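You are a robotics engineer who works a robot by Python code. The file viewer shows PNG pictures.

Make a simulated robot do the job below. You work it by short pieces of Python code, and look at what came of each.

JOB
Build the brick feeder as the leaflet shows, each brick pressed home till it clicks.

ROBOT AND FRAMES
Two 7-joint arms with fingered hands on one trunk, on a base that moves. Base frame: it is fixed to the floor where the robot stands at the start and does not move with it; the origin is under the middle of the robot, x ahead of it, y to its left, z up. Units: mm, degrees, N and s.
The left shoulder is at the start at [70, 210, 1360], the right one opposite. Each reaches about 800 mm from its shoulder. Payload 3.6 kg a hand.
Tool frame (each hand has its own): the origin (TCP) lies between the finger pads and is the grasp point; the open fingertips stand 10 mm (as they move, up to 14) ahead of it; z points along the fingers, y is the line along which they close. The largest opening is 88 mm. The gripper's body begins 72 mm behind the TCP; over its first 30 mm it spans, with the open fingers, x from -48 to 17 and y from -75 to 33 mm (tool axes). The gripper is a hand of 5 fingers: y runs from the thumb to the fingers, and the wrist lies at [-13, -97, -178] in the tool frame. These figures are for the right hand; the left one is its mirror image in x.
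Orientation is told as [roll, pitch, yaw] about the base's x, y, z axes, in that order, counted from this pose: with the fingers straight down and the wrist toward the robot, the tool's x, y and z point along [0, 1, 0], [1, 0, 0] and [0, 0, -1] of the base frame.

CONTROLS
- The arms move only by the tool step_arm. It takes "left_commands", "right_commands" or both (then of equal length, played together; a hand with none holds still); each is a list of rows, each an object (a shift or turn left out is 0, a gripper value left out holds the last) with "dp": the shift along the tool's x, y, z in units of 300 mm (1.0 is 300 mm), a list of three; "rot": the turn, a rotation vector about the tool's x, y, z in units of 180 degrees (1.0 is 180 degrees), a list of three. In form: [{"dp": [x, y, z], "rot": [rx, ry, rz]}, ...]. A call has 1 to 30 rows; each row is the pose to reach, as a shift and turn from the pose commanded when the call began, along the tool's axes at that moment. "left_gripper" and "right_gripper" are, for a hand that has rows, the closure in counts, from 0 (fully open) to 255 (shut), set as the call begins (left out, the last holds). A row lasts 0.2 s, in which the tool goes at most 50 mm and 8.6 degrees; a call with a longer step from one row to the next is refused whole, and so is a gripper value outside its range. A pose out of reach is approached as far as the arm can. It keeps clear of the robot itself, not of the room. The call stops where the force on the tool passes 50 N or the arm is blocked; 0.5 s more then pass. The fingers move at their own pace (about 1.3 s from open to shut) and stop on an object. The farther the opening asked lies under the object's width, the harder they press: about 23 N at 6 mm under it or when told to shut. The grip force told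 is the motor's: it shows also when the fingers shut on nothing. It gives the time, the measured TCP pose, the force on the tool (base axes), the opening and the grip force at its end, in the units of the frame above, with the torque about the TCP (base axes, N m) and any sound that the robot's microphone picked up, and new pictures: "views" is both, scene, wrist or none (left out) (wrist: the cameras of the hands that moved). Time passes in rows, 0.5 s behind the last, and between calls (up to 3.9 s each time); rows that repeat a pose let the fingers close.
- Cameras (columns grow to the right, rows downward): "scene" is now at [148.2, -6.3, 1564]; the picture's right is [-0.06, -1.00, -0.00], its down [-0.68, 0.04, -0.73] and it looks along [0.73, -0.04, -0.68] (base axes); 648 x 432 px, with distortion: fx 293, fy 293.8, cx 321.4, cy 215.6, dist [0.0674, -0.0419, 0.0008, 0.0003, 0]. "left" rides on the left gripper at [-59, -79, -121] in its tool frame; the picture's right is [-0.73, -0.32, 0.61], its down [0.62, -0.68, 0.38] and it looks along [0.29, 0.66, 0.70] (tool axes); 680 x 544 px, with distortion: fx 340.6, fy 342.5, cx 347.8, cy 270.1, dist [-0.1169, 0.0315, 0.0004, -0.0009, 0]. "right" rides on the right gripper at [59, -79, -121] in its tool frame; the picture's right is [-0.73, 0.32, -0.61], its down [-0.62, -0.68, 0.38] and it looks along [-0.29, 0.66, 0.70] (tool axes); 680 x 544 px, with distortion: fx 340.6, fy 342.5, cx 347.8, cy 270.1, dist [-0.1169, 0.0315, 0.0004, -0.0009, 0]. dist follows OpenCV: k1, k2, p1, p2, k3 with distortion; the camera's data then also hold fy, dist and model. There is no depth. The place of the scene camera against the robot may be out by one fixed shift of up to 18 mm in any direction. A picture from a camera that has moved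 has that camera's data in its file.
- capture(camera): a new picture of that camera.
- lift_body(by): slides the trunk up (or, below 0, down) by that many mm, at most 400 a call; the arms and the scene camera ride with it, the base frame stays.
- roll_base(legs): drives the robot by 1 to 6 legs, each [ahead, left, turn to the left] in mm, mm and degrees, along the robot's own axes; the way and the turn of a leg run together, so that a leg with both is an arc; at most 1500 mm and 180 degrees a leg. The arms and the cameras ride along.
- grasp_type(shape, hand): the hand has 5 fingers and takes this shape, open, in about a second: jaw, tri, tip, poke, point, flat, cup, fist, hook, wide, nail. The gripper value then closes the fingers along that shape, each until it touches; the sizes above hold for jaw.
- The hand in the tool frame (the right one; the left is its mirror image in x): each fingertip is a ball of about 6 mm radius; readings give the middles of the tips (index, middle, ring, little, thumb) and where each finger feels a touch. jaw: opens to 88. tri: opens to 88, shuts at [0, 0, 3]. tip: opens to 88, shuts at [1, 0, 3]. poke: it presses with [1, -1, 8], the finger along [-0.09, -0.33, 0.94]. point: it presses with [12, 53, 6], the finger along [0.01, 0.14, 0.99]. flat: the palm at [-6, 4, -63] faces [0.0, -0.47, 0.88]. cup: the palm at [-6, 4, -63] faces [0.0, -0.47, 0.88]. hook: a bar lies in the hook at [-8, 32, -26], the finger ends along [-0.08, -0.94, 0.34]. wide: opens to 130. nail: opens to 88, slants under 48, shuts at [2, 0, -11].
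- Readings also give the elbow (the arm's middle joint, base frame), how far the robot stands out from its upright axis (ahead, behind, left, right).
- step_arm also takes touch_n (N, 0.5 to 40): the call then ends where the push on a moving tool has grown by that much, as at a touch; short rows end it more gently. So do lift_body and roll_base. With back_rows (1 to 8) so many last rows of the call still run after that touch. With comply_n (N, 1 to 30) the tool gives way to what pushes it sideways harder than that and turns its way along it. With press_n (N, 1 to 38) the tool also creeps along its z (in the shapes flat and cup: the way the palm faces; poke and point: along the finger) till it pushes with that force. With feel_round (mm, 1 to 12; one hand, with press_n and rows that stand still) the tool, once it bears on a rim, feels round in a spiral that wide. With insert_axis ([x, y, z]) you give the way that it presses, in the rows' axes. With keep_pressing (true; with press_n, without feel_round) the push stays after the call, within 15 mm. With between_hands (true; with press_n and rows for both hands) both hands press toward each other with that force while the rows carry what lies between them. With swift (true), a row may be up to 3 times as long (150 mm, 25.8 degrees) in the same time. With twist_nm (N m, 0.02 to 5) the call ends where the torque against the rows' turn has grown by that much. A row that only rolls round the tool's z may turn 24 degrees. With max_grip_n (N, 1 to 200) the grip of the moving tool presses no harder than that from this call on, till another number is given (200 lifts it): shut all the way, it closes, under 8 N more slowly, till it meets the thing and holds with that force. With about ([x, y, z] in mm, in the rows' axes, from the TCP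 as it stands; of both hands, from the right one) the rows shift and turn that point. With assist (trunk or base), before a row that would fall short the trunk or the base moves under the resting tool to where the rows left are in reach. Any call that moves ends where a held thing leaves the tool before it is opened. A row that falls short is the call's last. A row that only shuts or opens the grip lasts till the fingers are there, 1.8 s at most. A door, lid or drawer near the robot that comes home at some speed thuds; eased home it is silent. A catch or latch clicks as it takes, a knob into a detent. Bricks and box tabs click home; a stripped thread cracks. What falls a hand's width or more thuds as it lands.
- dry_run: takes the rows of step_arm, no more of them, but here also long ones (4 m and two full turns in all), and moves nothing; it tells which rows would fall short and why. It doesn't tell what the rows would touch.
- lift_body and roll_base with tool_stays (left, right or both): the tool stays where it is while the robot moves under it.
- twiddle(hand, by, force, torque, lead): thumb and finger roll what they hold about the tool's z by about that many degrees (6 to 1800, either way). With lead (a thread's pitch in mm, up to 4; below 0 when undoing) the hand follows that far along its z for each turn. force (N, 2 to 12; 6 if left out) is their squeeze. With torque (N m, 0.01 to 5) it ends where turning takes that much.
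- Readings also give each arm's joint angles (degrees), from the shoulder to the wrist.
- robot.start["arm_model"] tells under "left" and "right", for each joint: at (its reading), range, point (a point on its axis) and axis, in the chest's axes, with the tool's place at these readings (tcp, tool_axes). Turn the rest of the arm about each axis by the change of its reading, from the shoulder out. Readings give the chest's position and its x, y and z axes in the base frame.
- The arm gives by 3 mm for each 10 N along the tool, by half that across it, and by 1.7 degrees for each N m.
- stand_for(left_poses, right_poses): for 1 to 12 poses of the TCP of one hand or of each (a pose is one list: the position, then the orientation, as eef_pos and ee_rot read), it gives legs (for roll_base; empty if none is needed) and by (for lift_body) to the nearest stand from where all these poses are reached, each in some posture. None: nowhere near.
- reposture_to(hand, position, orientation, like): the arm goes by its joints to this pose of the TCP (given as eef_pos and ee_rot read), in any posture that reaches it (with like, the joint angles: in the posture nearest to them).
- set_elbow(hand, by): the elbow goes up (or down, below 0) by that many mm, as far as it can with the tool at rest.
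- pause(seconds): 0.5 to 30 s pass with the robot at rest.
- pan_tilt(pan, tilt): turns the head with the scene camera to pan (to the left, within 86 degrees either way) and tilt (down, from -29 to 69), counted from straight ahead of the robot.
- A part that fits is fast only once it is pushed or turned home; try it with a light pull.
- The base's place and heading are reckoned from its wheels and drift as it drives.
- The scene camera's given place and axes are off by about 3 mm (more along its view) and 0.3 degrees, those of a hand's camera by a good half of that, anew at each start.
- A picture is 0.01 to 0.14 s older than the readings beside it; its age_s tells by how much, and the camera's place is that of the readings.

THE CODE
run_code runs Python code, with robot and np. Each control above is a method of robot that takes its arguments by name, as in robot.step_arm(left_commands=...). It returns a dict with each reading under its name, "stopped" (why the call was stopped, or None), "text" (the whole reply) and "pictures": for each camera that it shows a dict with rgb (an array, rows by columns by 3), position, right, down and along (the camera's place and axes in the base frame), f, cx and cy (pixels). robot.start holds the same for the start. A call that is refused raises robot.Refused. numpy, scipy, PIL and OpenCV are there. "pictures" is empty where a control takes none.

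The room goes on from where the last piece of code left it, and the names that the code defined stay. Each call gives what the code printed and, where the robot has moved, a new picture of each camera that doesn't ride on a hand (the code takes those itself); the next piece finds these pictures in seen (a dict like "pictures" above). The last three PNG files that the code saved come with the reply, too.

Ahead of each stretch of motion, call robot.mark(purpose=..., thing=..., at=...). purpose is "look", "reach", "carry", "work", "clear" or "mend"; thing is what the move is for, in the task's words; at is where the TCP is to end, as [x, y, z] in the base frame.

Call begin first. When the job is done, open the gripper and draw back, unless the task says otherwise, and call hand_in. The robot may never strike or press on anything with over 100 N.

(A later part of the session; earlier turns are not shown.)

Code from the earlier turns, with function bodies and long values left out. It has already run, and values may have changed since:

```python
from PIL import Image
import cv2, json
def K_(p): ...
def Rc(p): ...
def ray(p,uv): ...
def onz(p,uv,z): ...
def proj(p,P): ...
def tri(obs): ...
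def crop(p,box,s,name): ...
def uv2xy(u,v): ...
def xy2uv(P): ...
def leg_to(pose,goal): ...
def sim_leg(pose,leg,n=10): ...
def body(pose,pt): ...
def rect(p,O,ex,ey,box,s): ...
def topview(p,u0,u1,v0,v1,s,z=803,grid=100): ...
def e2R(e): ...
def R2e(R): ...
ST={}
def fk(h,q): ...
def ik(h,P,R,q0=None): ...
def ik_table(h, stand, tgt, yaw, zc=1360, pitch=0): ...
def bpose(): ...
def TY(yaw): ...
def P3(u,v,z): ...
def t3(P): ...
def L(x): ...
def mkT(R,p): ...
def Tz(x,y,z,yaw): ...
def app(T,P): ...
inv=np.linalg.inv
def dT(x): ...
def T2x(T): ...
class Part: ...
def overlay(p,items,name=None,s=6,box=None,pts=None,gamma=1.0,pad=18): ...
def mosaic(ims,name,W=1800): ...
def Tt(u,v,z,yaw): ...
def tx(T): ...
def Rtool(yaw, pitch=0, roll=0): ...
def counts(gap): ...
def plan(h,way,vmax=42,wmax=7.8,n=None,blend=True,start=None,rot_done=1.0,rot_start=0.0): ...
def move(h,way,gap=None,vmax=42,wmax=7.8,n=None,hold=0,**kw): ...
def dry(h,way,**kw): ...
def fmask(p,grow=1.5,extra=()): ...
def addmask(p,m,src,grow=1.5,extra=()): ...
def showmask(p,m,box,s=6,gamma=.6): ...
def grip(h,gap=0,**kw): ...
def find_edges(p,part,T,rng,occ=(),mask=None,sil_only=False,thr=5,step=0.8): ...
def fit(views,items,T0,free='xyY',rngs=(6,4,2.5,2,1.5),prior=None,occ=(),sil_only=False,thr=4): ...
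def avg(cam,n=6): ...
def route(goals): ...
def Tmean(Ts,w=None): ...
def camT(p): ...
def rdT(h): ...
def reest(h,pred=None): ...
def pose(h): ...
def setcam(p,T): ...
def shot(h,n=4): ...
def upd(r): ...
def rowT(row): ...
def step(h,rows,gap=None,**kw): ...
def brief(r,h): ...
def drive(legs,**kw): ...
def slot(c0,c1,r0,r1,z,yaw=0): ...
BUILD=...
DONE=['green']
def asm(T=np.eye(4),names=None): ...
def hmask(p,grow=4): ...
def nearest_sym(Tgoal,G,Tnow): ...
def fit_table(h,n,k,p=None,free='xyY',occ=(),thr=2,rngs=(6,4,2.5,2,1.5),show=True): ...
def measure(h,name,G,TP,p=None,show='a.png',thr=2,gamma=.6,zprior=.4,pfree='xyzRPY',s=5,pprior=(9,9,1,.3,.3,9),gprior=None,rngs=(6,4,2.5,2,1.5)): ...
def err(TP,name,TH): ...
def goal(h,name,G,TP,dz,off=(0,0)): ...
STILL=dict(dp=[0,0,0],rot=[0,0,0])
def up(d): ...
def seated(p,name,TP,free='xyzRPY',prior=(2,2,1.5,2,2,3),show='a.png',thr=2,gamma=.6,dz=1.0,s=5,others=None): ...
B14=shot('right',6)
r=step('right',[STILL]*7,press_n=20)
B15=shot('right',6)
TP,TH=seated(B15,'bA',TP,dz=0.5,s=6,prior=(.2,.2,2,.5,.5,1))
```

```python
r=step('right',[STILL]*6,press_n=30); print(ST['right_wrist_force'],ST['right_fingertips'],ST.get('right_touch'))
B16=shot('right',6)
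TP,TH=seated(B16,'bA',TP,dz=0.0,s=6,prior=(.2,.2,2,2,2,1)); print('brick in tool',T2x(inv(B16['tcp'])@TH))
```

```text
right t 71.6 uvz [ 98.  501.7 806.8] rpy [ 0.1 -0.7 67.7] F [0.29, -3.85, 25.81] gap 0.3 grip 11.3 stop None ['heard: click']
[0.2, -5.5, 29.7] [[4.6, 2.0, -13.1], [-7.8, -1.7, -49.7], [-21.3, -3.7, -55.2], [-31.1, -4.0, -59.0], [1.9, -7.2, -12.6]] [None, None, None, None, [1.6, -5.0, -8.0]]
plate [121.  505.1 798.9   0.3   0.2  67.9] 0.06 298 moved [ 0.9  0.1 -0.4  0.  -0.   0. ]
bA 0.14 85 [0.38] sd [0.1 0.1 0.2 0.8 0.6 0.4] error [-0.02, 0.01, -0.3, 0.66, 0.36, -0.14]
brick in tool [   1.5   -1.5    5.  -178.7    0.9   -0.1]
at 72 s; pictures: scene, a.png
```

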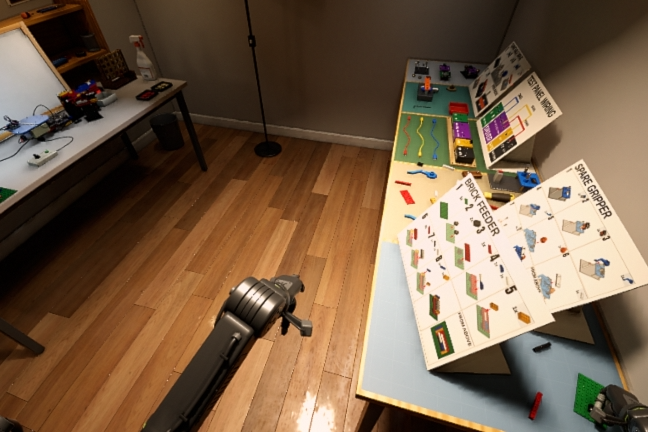

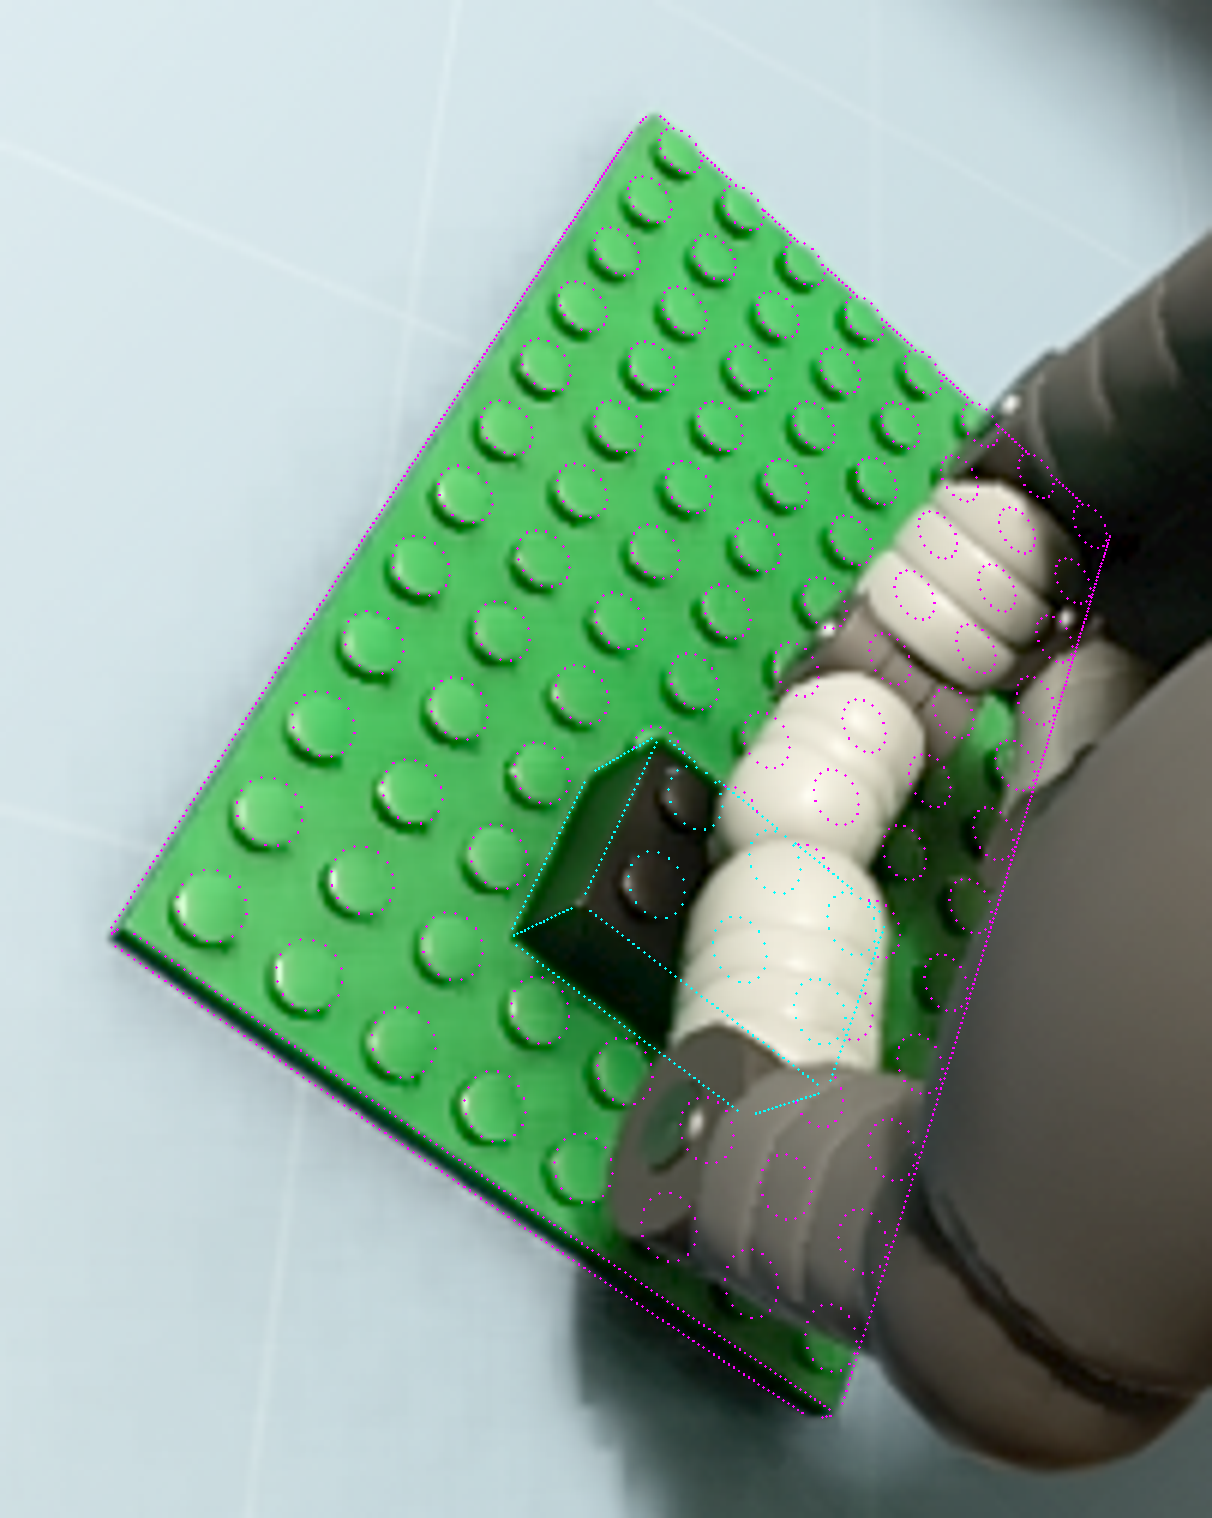

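```python
DONE.append('bA')
robot.mark(purpose="reach",thing="green plate with black brick",at=L(pose('right')[0]-[0,0,6]))
r=step('right',[up(6),up(13),up(17)])
r=step('right',[STILL]*2,gap=27)
def refit(h,TP,p=None,show='a.png',s=5,gamma=.6,occ=(),prior=(9,9,1,.3,.3,9),rngs=(6,4,2.5,2,1.5)):
    p=p or shot(h,6); TP=fit([(p,hmask(p))],asm(),TP,free='xyzRPY',prior=prior,thr=3,occ=occ,rngs=rngs); print('plate',tx(TP),fit.med,fit.n,'moved',fit.x)
    if show: overlay(p,asm(TP),show,s=s,gamma=gamma)
    return TP
TP=refit('right',TP)
TH=TP@BUILD['bA'][1]; yaw=(tx(TH)[5]+90)%180; Rg=Rtool(yaw)
c=TH[:3,3]-Rg[:,0]*2.0+Rg[:,1]*1.0; zt=TP[2,3]+3.2+1.8-4.8+0.6
r=move('right',[([c[0],c[1],zt],Rg)],vmax=6); print(ST.get('right_touch'))
r=grip('right',0,max_grip_n=13); print(ST['right_fingertips'],ST.get('right_touch'))
B17=shot('right',6); TP=refit('right',TP,B17,show=None); GP=inv(B17['tcp'])@TP; print(T2x(GP))
robot.mark(purpose="carry",thing="green plate with black brick",at=L(pose('right')[0]+[0,0,20]))
r=step('right',[up(3),up(9),up(16),up(20)]); print(ST['right_fingertips'],ST.get('right_touch'))
B18=shot('right',6); TPh=refit('right',B18['tcp']@GP,B18,prior=(9,9,5,5,5,9)); print(T2x(inv(B18['tcp'])@TPh))
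```

```text
right t 72.7 uvz [ 96.3 501.3 810.1] rpy [-0.  -0.1 67.7] F [0.5, -0.8, -0.4] gap 0.1 grip 10.6 stop None []
right t 74.0 uvz [ 96.2 501.4 810. ] rpy [-0.  -0.1 67.7] F [0.11, 0.1, 0.1] gap 26.4 grip 0.1 stop None []
plate [119.7 504.8 799.    0.3   0.2  67.9] 0.07 370 moved [-1.2 -0.2  0.2  0.   0.  -0.1]
right t 75.2 uvz [ 96.4 501.2 800.4] rpy [-0.  -0.1 67.8] F [-0.3, 0.5, 0.1] gap 26.7 grip 0.1 stop None []
[[3.6, 16.7, -4.3], None, None, None, None]
right t 76.2 uvz [ 96.4 501.3 800.1] rpy [-0.  -0.1 67.8] F [0.14, -0.23, 0.72] gap 15.7 grip 8.1 stop None []
[[3.3, 11.4, -11.8], [-7.4, -3.3, -41.9], [-21.0, -6.5, -49.5], [-29.6, -7.2, -55.0], [2.7, -14.5, -12.0]] [[1.7, 6.6, -11.4], None, None, None, [1.6, -10.3, -12.5]]
plate [120.3 504.3 799.5   0.4   0.4  68. ] 0.09 340 moved [0.4 0.6 0.4 0.  0.1 0.1]
[   6.3   23.3    0.7 -179.6   -0.5   89.8]
right t 77.6 uvz [ 96.4 501.2 819.9] rpy [-0.  -0.1 67.7] F [0.4, 0.7, 0.1] gap 10.3 grip 12.7 stop None []
[[2.3, 9.8, -9.4], [-7.0, -1.7, -48.4], [-21.3, -4.0, -54.0], [-31.4, -5.6, -58.2], [2.9, -13.3, -11.8]] [[-0.5, 7.1, -7.6], None, None, None, [0.1, -8.9, -7.9]]
plate [120.6 505.4 816.2  -0.7   1.8  67.9] 0.16 337 moved [ 0.7 -1.  -3.1 -1.1  1.4 -0. ]
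[  5.3  24.    3.8 179.3  -1.9  89.8]
at 78 s; pictures: scene, a.png
```

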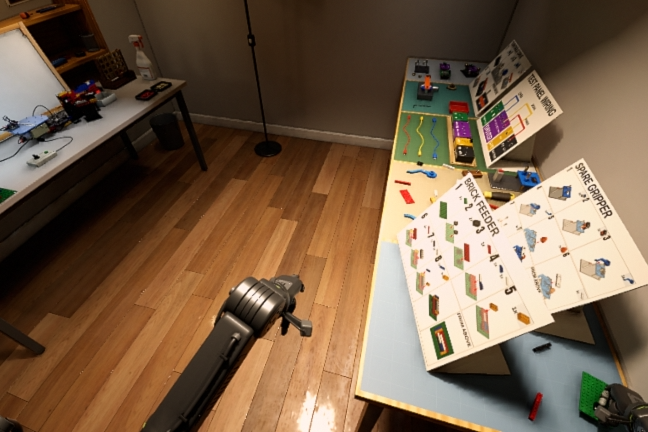

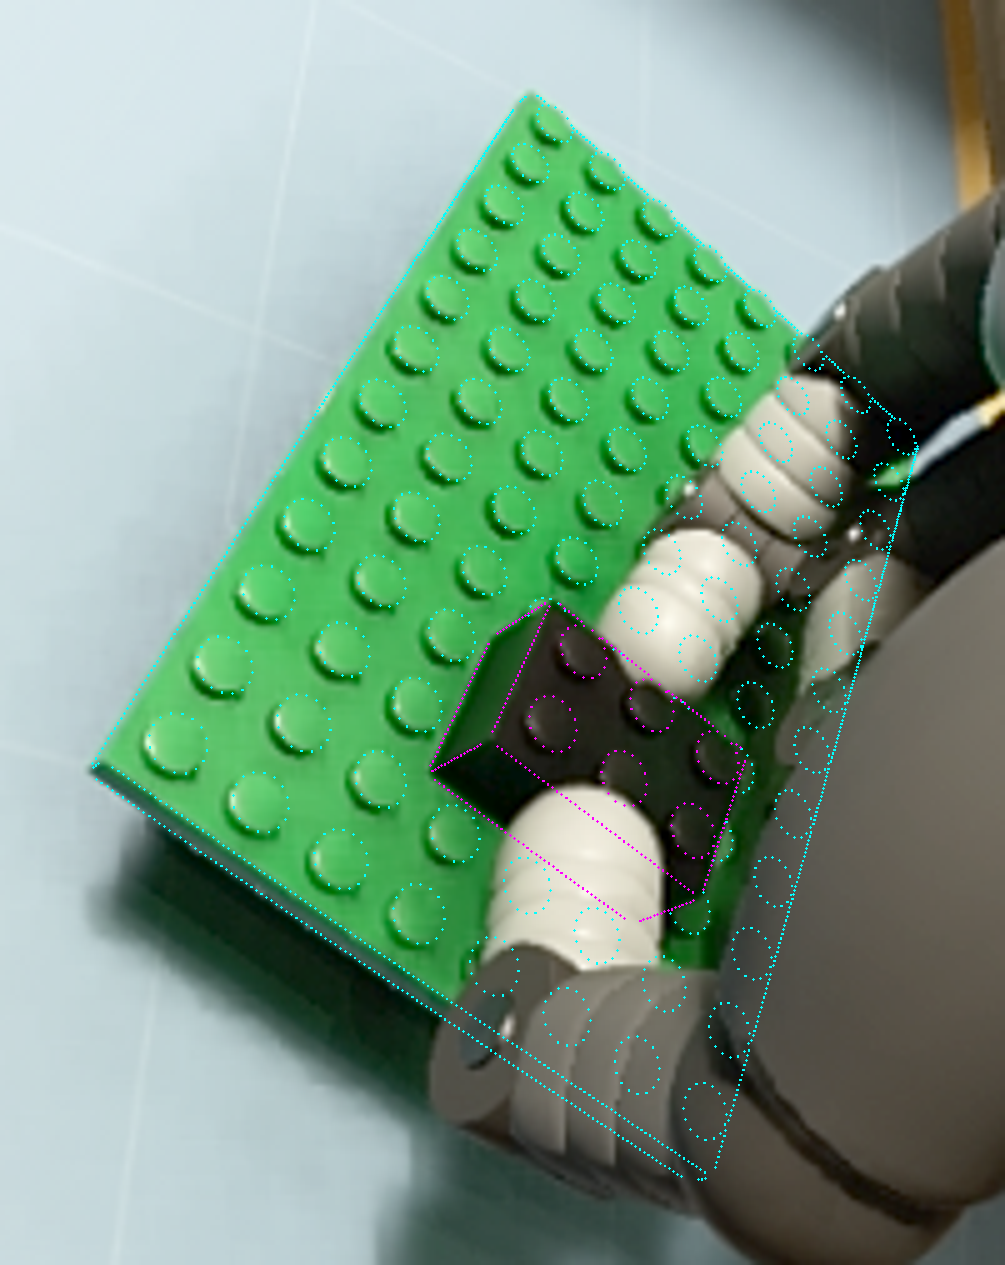

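```python
GP=inv(B18['tcp'])@TPh
way=[(P3(70,460,870),None),(P3(20,290,905),Rtool(88))]
robot.mark(purpose="carry",thing="green plate with black brick",at=L(way[-1][0]))
r=move('right',way,vmax=32); print(ST['right_fingertips'],ST.get('right_touch'),t3(np.array(ST['right_elbow'])))
B19=shot('right',6); TPh=refit('right',B19['tcp']@GP,B19,prior=(9,9,5,5,5,9)); print(T2x(inv(B19['tcp'])@TPh))
```

```text
right t 80.1 uvz [ 19.5 289.6 905.8] rpy [ 0.1  0.1 88.1] F [0.6, 0.7, 0.1] gap 9.6 grip 13.0 stop None []
[[10.7, 9.2, -9.6], [-7.0, -1.7, -48.4], [-21.5, -3.5, -55.2], [-31.1, -4.1, -59.1], [0.5, -13.6, -10.4]] [[9.1, 5.3, -8.0], None, None, None, [5.5, -10.0, -7.9]] [-312.4  449.6 1180. ]
plate [ 41.8 285.7 905.6  -9.6   3.3  87. ] 0.62 188 moved [-1.9 -0.7  3.6 -8.9  1.4 -1.1]
[  4.6  22.2   0.1 170.3  -3.2  91.1]
at 81 s; pictures: scene, a.png
```

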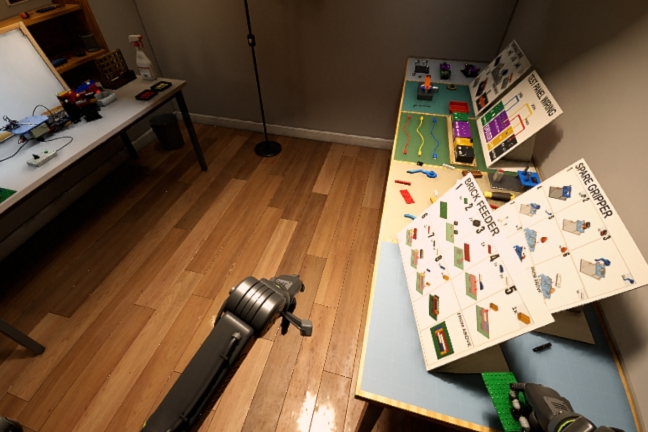

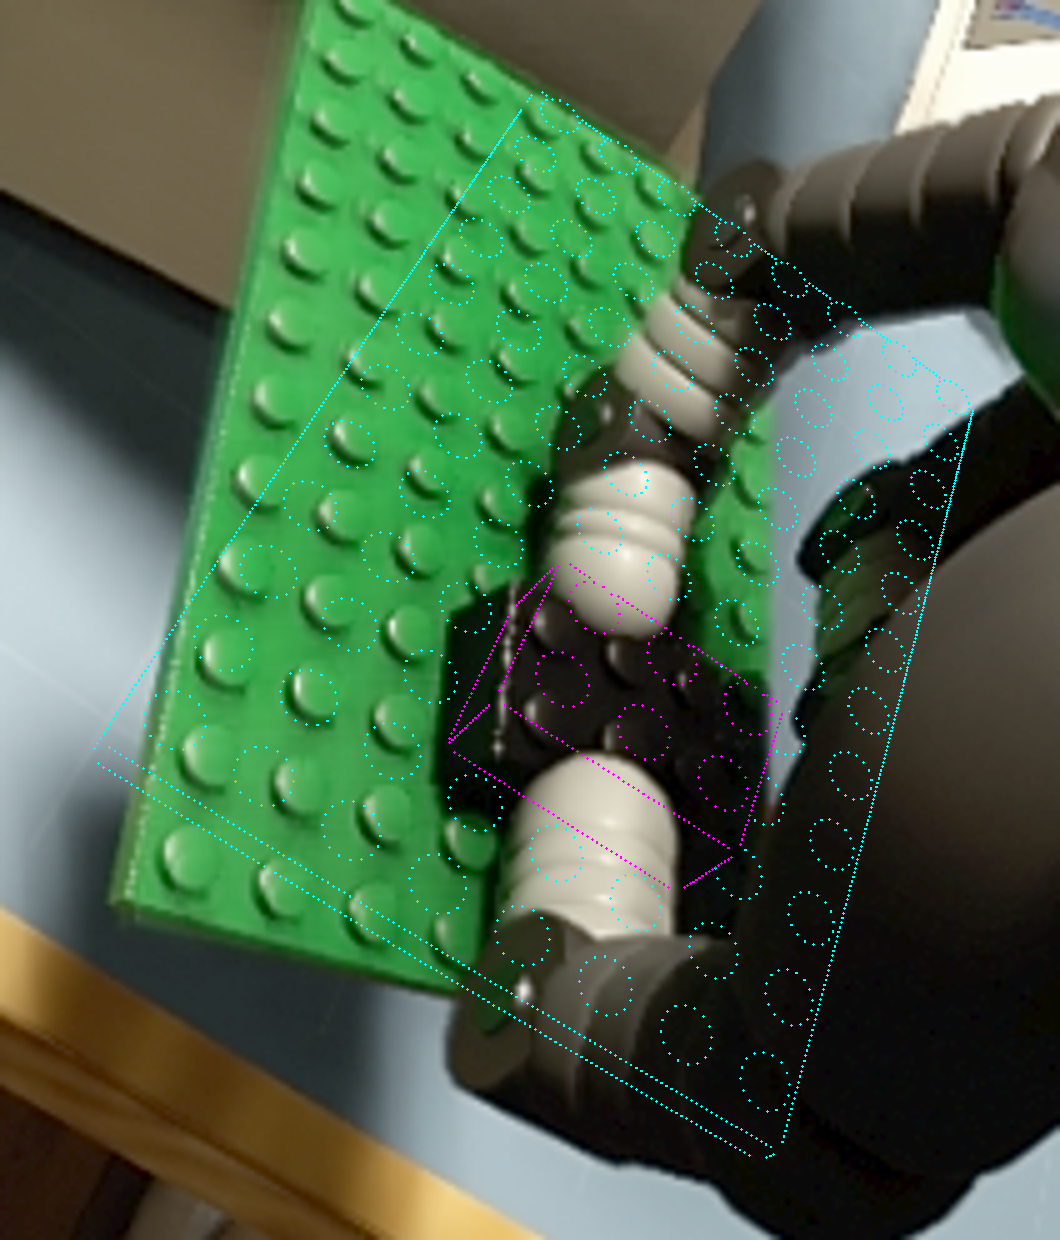

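```python
robot.mark(purpose="mend",thing="green plate with black brick",at=L(pose('right')[0]))
r=step('right',[STILL]*3,gap=0,max_grip_n=5); print(ST['right_fingertips'],ST.get('right_touch'))
B20=shot('right',6)
mosaic([Image.fromarray(p['rgb']).crop((200,130,480,430)).resize((840,900),Image.BICUBIC) for p in (B19,B20)],'a.png')
```

```text
right t 81.6 uvz [ 19.2 289.4 906.2] rpy [ 0.1  0.1 88.1] F [0.01, -0.09, -0.11] gap 9.7 grip 5.5 stop None []
[[2.8, 9.6, -10.1], [-6.8, -2.5, -49.9], [-21.5, -3.5, -55.2], [-31.1, -4.1, -59.1], [4.8, -14.1, -11.3]] [[3.0, 6.7, -9.5], None, None, None, [4.2, -10.4, -10.7]]
at 82 s; pictures: scene, a.png
```

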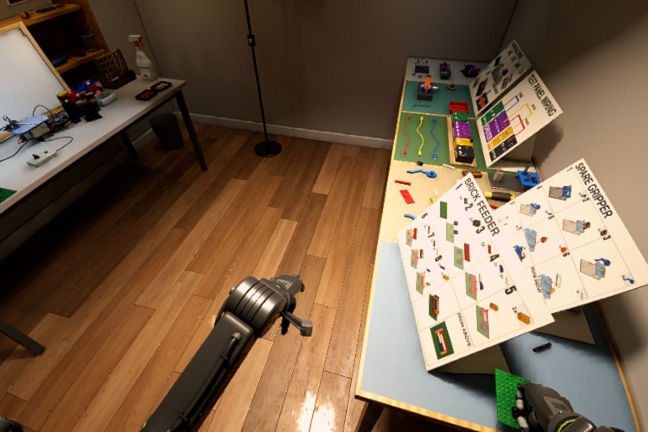

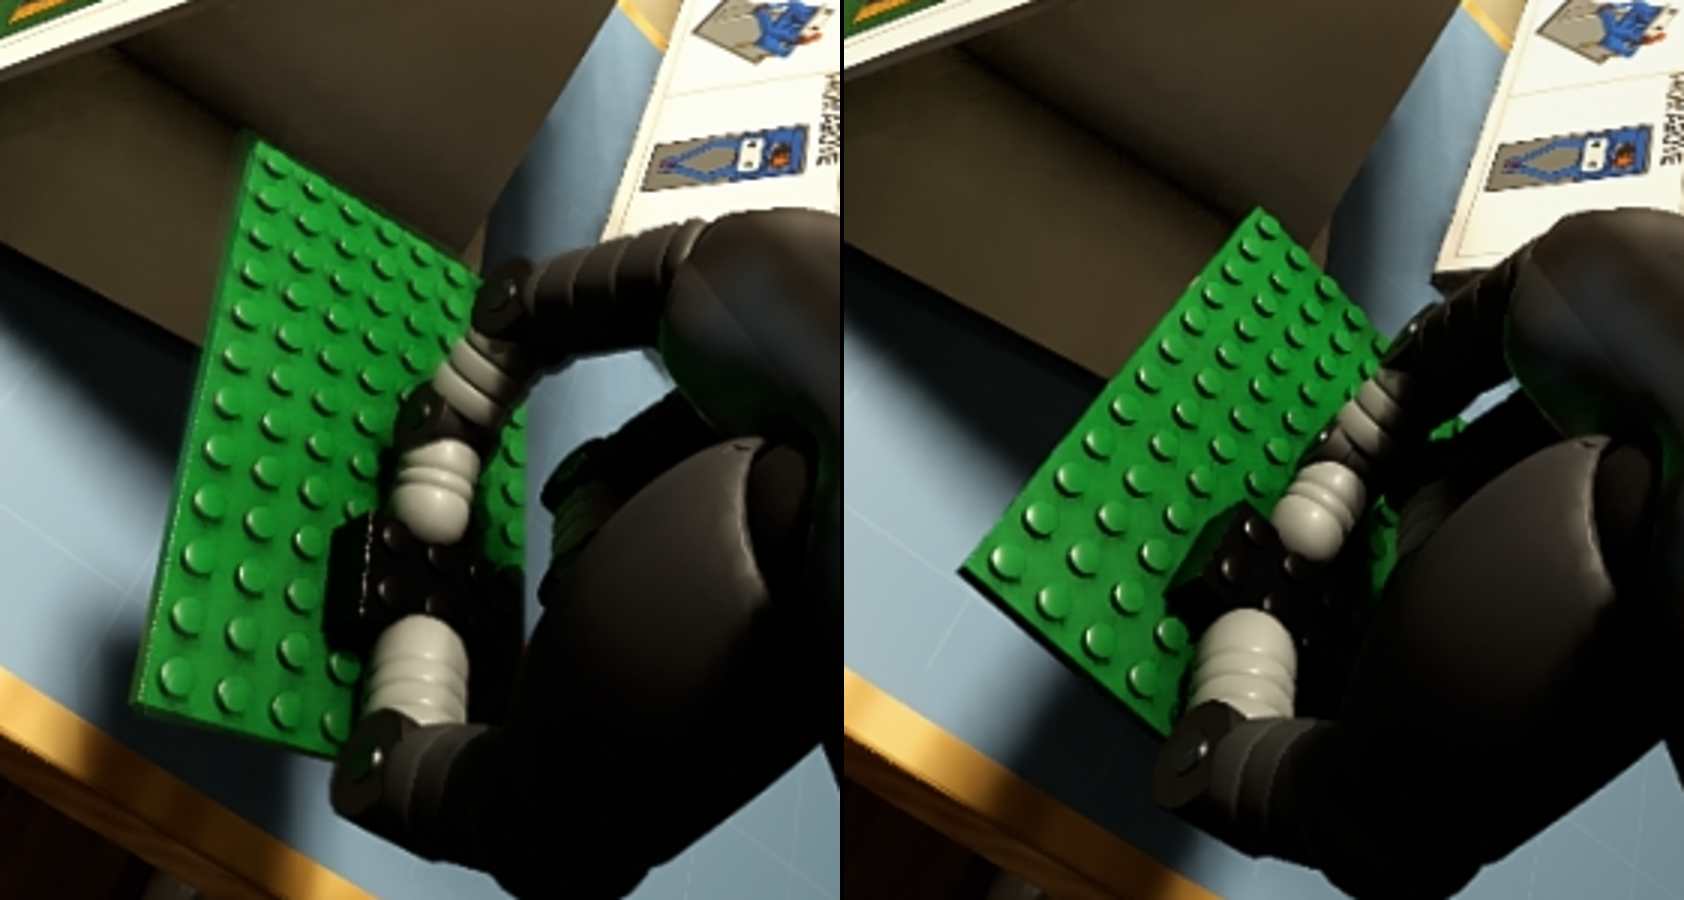

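```python
def pnp(p,obj,img):
    ok,rv,tv=cv2.solvePnP(np.array(obj,float),np.array(img,float),K_(p),np.array(p['dist']),flags=cv2.SOLVEPNP_SQPNP)
    return camT(p)@mkT(cv2.Rodrigues(rv)[0],tv.ravel())
def px(x,y,x0=200,y0=130,s=3,off=844): return ((x-off)/s+x0-.5,y/s+y0-.5)
T0=pnp(B20,[(-48,32,3.2),(48,32,3.2),(-44,28,5),(-44,4,5),(44,12,5)],[px(960,568),px(1258,207),px(1003,561),px(1143,677),px(1326,284)])
print(T2x(inv(B20['tcp'])@T0))
TPh=refit('right',T0,B20,prior=(9,9,9,9,9,9)); GP=inv(B20['tcp'])@TPh; print(T2x(GP))
print('tips in brick frame',app(inv(GP@BUILD['bA'][1]),B20['tips'][[0,4]]))
print(r['text'])
```

```text
[  4.8  24.4   4.5 178.9  -0.7  94.8]
plate [ 43.  285.5 902.7   0.3   1.8  83.1] 0.12 299 moved [-0.8 -0.2  1.1  1.2  1.  -0.3]
[   4.7   23.6    3.4 -179.8   -1.7   95. ]
tips in brick frame [[ 0.9 -9.8  9.9]
 [ 0.9 14.  10.4]]
time: 81.6
left_eef_pos: [304.4, 535.8, 964.7]
left_ee_rot: [0.1, 0.1, 32.4]
left_wrist_force: [-0.3, 0.1, 0.5]
left_mean force: [0.21, 0.1, 0.02]
left_moment: [0.01, -0.01, -0.02]
left_finger_gap: 87.7
left_grasp_force: 0.0
left_shape: jaw
left_fingertips: [[-4.9, 48.7, 2.4], [9.1, 50.3, 2.9], [23.2, 50.2, 0.2], [35.5, 47.9, -15.4], [0.1, -49.2, 0.5]]
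left_joint angles: [-6.4, 12.6, -14.4, 122.2, -1.0, -77.4, 19.2]
left_elbow: [-56.1, 430.8, 1056.9]
right_eef_pos: [498.6, 120.8, 906.8]
right_ee_rot: [0.3, 0.2, 31.8]
right_wrist_force: [0.4, -1.6, -0.9]
right_mean force: [0.01, -0.09, -0.11]
right_moment: [-0.03, 0.01, 0.03]
right_finger_gap: 9.7
right_grasp_force: 5.5
right_shape: nail
right_fingertips: [[2.8, 9.6, -10.1], [-6.8, -2.5, -49.9], [-21.5, -3.5, -55.2], [-31.1, -4.1, -59.1], [4.8, -14.1, -11.3]]
right_touch: [[3.0, 6.7, -9.5], -, -, -, [4.2, -10.4, -10.7]]
right_joint angles: [-17.2, 55.8, -22.9, 119.4, 9.6, -49.4, 52.7]
right_elbow: [312.6, -196.4, 1180.0]
right joints allow a turn about the tool's z of: [40.0, -40.0]
trunk travel left (down, up): [-896.0, 44.0]
robot x, y, heading: [35.1, 168.4, 32.2]
stands out: [491.0, 267.0, 331.0, 537.0]
chest position: [33.9, 169.0, 1360.2]
chest axes: [[0.8441, 0.5361, -0.0011], [-0.5361, 0.8441, 0.0008], [0.0014, 0.0, 1.0]]
head pan, tilt: [14.9, 45.0]
at 82 s; pictures: a.png
```

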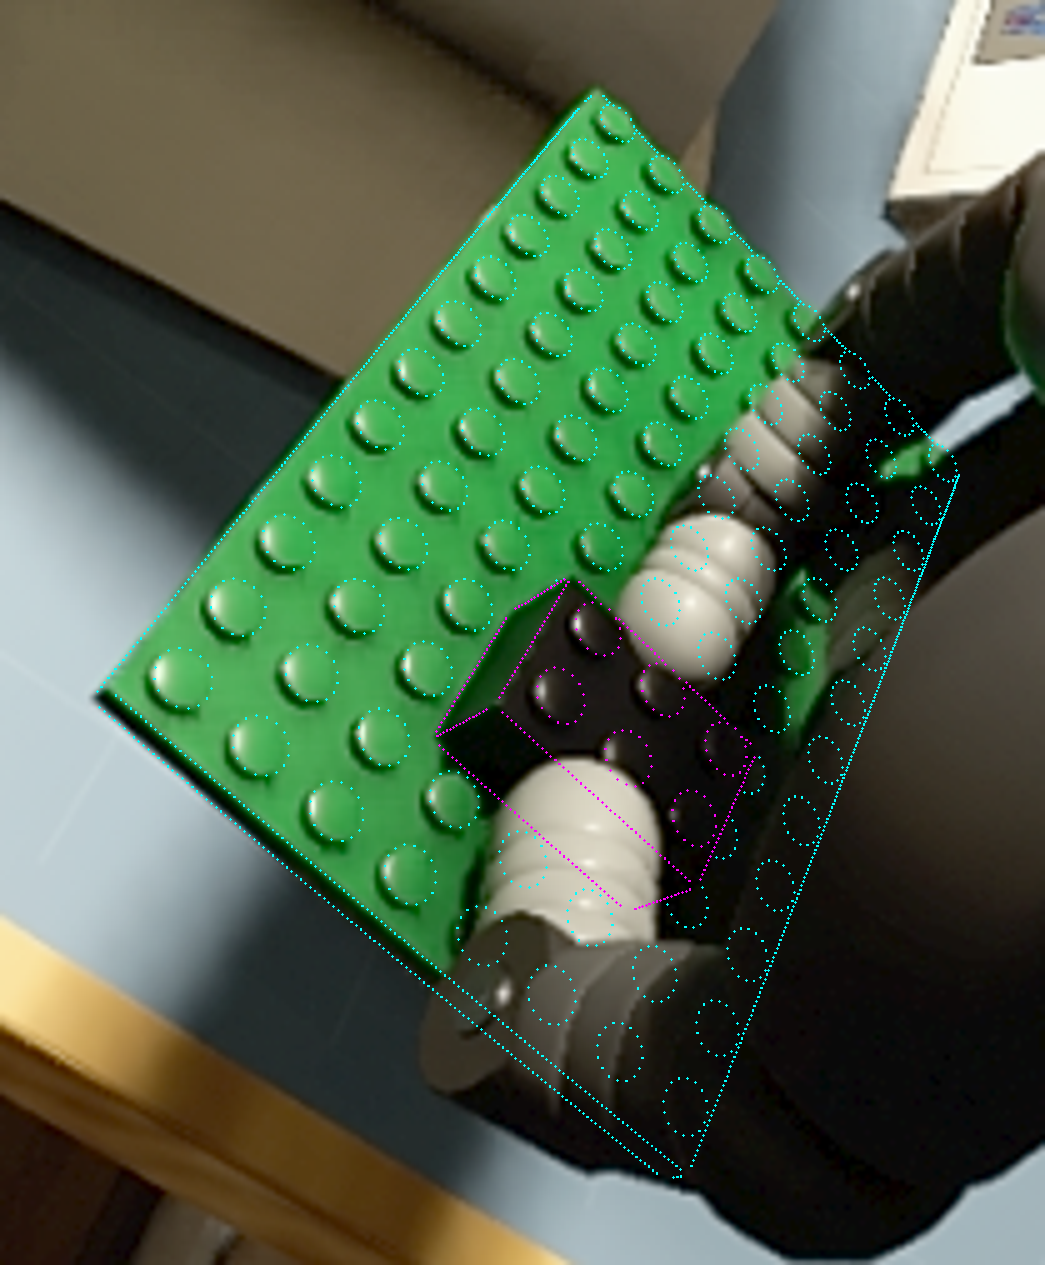

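```python
way=[(P3(5,215,925),Rtool(88.6))]
robot.mark(purpose="carry",thing="green plate with black brick",at=L(way[-1][0]))
r=move('right',way,vmax=18); print(ST['right_fingertips'],ST.get('right_touch'),t3(np.array(ST['right_elbow'])))
B21=shot('right',6); TPh=refit('right',B21['tcp']@GP,B21,prior=(9,9,9,9,9,9)); GP2=inv(B21['tcp'])@TPh; print(T2x(GP2))
print('tips in brick frame',app(inv(GP2@BUILD['bA'][1]),B21['tips'][[0,4]]))
```

```text
right t 83.5 uvz [  5.  215.  924.8] rpy [ 0.   0.1 88.6] F [0.9, -0.4, 0.3] gap 10.6 grip 4.5 stop None []
[[2.8, 9.6, -10.1], [-6.8, -2.3, -48.8], [-20.8, -4.3, -53.9], [-30.8, -5.0, -57.9], [2.9, -14.1, -10.8]] [[1.5, 6.3, -9.8], None, None, None, [2.8, -10.4, -11.2]] [-315.8  415.9 1139.2]
plate [ 28.2 209.6 921.8   0.4   1.6  87.4] 0.09 301 moved [-0.7  1.2  0.4  0.1 -0.1  3.8]
[   5.9   23.     3.  -179.6   -1.5   91.3]
tips in brick frame [[  0.7 -10.3   9.5]
 [  0.2  13.4   9.6]]
at 84 s; pictures: scene, a.png
```

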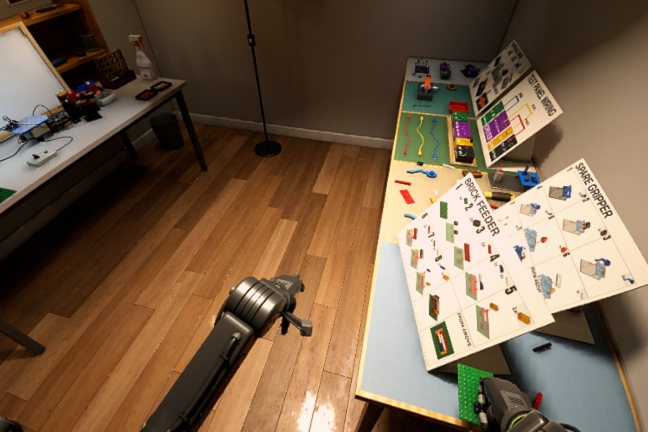

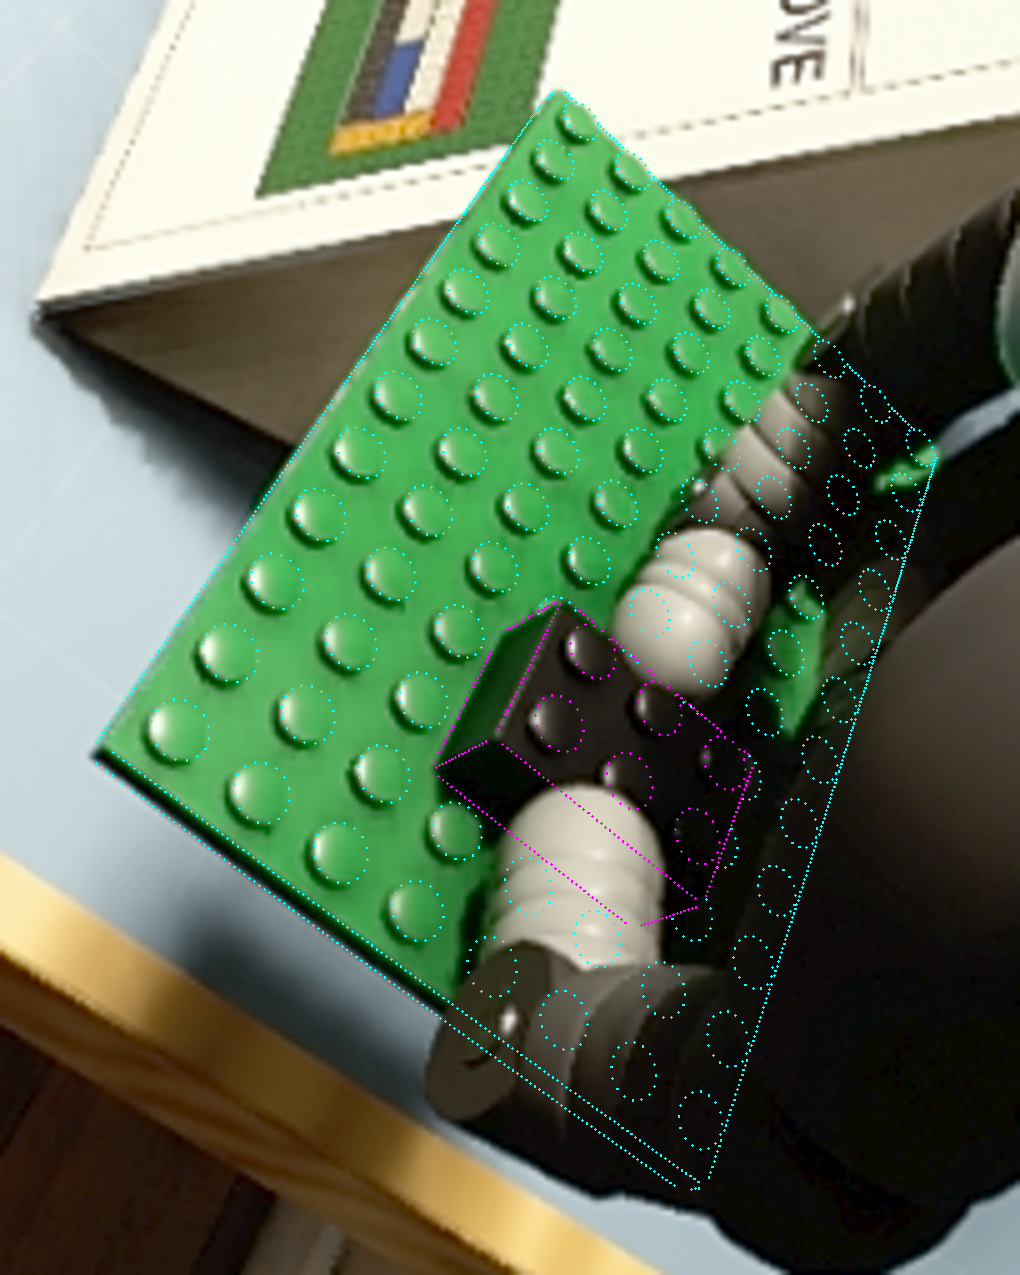

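```python
GP=GP2
for n,h,t,y in [('set','right',(782,98,803),90),('B','right',(948,84,800),71),('slope','right',(661,223,800),-42),('o24','right',(715,142,800),111),('w16','right',(954,198,800),70),('w16','left',(954,198,800),-20),('pl','left',(806,98,820),0),('pl','left',(806,98,820),-90),('pl','right',(806,98,820),0),('r18','right',(796,25,800),88)]:
    print(n,h,y,*ik_table(h,(825,-335,0),t,y))
legs=route([(30,-450,0),(690,-445,0),(825,-335,0)])
robot.mark(purpose="carry",thing="green plate with black brick",at=L(P3(603,11,925)))
r=drive(legs); print(ST['right_fingertips'],ST.get('right_touch'))
C0=shot('right',6); LC0=shot('left',6); SC0=shot('scene')
TPh=refit('right',C0['tcp']@GP,C0,prior=(9,9,9,9,9,9)); GP=inv(C0['tcp'])@TPh; print(T2x(GP))
topview(SC0,480,1050,-80,560,2.2,z=803).save('b.png'); crop(LC0,(0,0,680,544),2,'c.png')
```

```text
set right 90 [ 31.  20. -62.  63.  78. -49. -72.] 0.0 [ 534.7 -103.6 1111.8] [685.1 110.6 980.8]
B right 71 [ 32.   0. -73.  54.  50. -34. -25.] 0.0 [ 642.9  -94.6 1106.4] [852.3  64.4 977.8]
slope right -42 [ 29.   5. -42.  48. -15. -62.  86.] 0.0 [ 605.2  -97.2 1103.3] [716.5 142.6 977.8]
o24 right 111 [  44.   11.  -65.   27.   96.  -67. -114.] 0.0 [ 584.3  -44.  1149.9] [629.1 188.4 977.8]
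w16 right 70 [ 47. -17. -79.  11.  99. -29. -67.] 31.0 [ 734.3  -53.6 1172.6] [847.4 149.1 994.2]
w16 left -20 [ 22.  17. -41.  64.  21. -36.  11.] 0.0 [1107.9 -135.8 1090.8] [998.9 111.2 977.8]
pl left 0 [  9.   2. -48.  78. -23. -60.  56.] 0.0 [1022.4 -199.6 1059.8] [818.6   1.1 997.8]
pl left -90 [ 32.  13. -63.  63.  70. -50. -63.] 0.0 [1080.3  -93.9 1109.2] [902.9 110.5 997.8]
pl right 0 [  8.   8. -48.  84. -18. -59.  56.] 0.0 [ 592.5 -202.4 1059.9] [793.4   1.2 997.8]
r18 right 88 [ 22.  26. -65.  81.  65. -44. -55.] 0.0 [ 503.1 -145.8 1100.2] [698.7  34.2 977.8]
[-330.6 -134.6] 71 corner 355 Lh [ 194.6 -152.9] Rh [-19.  217.4] Rel [-435.1  347.9]
[-282.4 -252.3] 53 corner 370 Lh [ 223.6 -110.1] Rh [-92.6 177.8] Rel [-528.6  175.5]
[-200.6 -349.8] 35 corner 389 Lh [238.1 -60.5] Rh [-150.6  117.6] Rel [-565.3  -17.1]
[ -93.1 -417.9] 18 corner 410 Lh [236.9  -8.8] Rh [-187.6   42.6] Rel [-541.7 -211.7]
[  30. -450.] 0 corner 431 Lh [220.  40.] Rh [-200.  -40.] Rel [-460. -390.]
[ 162. -449.] 0 corner 457 Lh [352.  41.] Rh [-68. -39.] Rel [-328. -389.]
[ 294. -448.] 0 corner 516 Lh [484.  42.] Rh [ 64. -38.] Rel [-196. -388.]
[ 426. -447.] 0 corner 600 Lh [616.  43.] Rh [196. -37.] Rel [ -64. -387.]
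[ 558. -446.] 0 corner 698 Lh [748.  44.] Rh [328. -36.] Rel [  68. -386.]
[ 690. -445.] 0 corner 806 Lh [880.  45.] Rh [460. -35.] Rel [ 200. -385.]
[ 717. -423.] 0 corner 818 Lh [907.  67.] Rh [487. -13.] Rel [ 227. -363.]
[ 744. -401.] 0 corner 831 Lh [934.  89.] Rh [514.   9.] Rel [ 254. -341.]
[ 771. -379.] 0 corner 846 Lh [961. 111.] Rh [541.  31.] Rel [ 281. -319.]
[ 798. -357.] 0 corner 862 Lh [988. 133.] Rh [568.  53.] Rel [ 308. -297.]
[ 825. -335.] 0 corner 878 Lh [1015.  155.] Rh [595.  75.] Rel [ 335. -275.]
base [ 829.2 -379.3] 3.1 None
right t 92.6 uvz [633.1 -14.4 925.6] rpy [-0.1 -0.   2.9] F [0.2, 0.2, 0.2] gap 10.5 grip 5.2 stop None ['cut short: leg 1']
[[2.8, 9.6, -10.1], [-6.6, -1.3, -47.5], [-20.8, -4.3, -53.9], [-30.8, -5.0, -57.9], [2.6, -14.2, -11.6]] [[2.0, 6.5, -9.5], None, None, None, [1.5, -10.8, -10.4]]
plate [640.5   9.5 921.8  -0.1   2.5   4.2] 0.09 254 moved [ 1.2  0.4 -0.8 -0.5  1.   2.6]
[  6.3  24.2   3.8 179.9  -2.5  88.7]
at 93 s; pictures: scene, a.png, b.png, c.png
```

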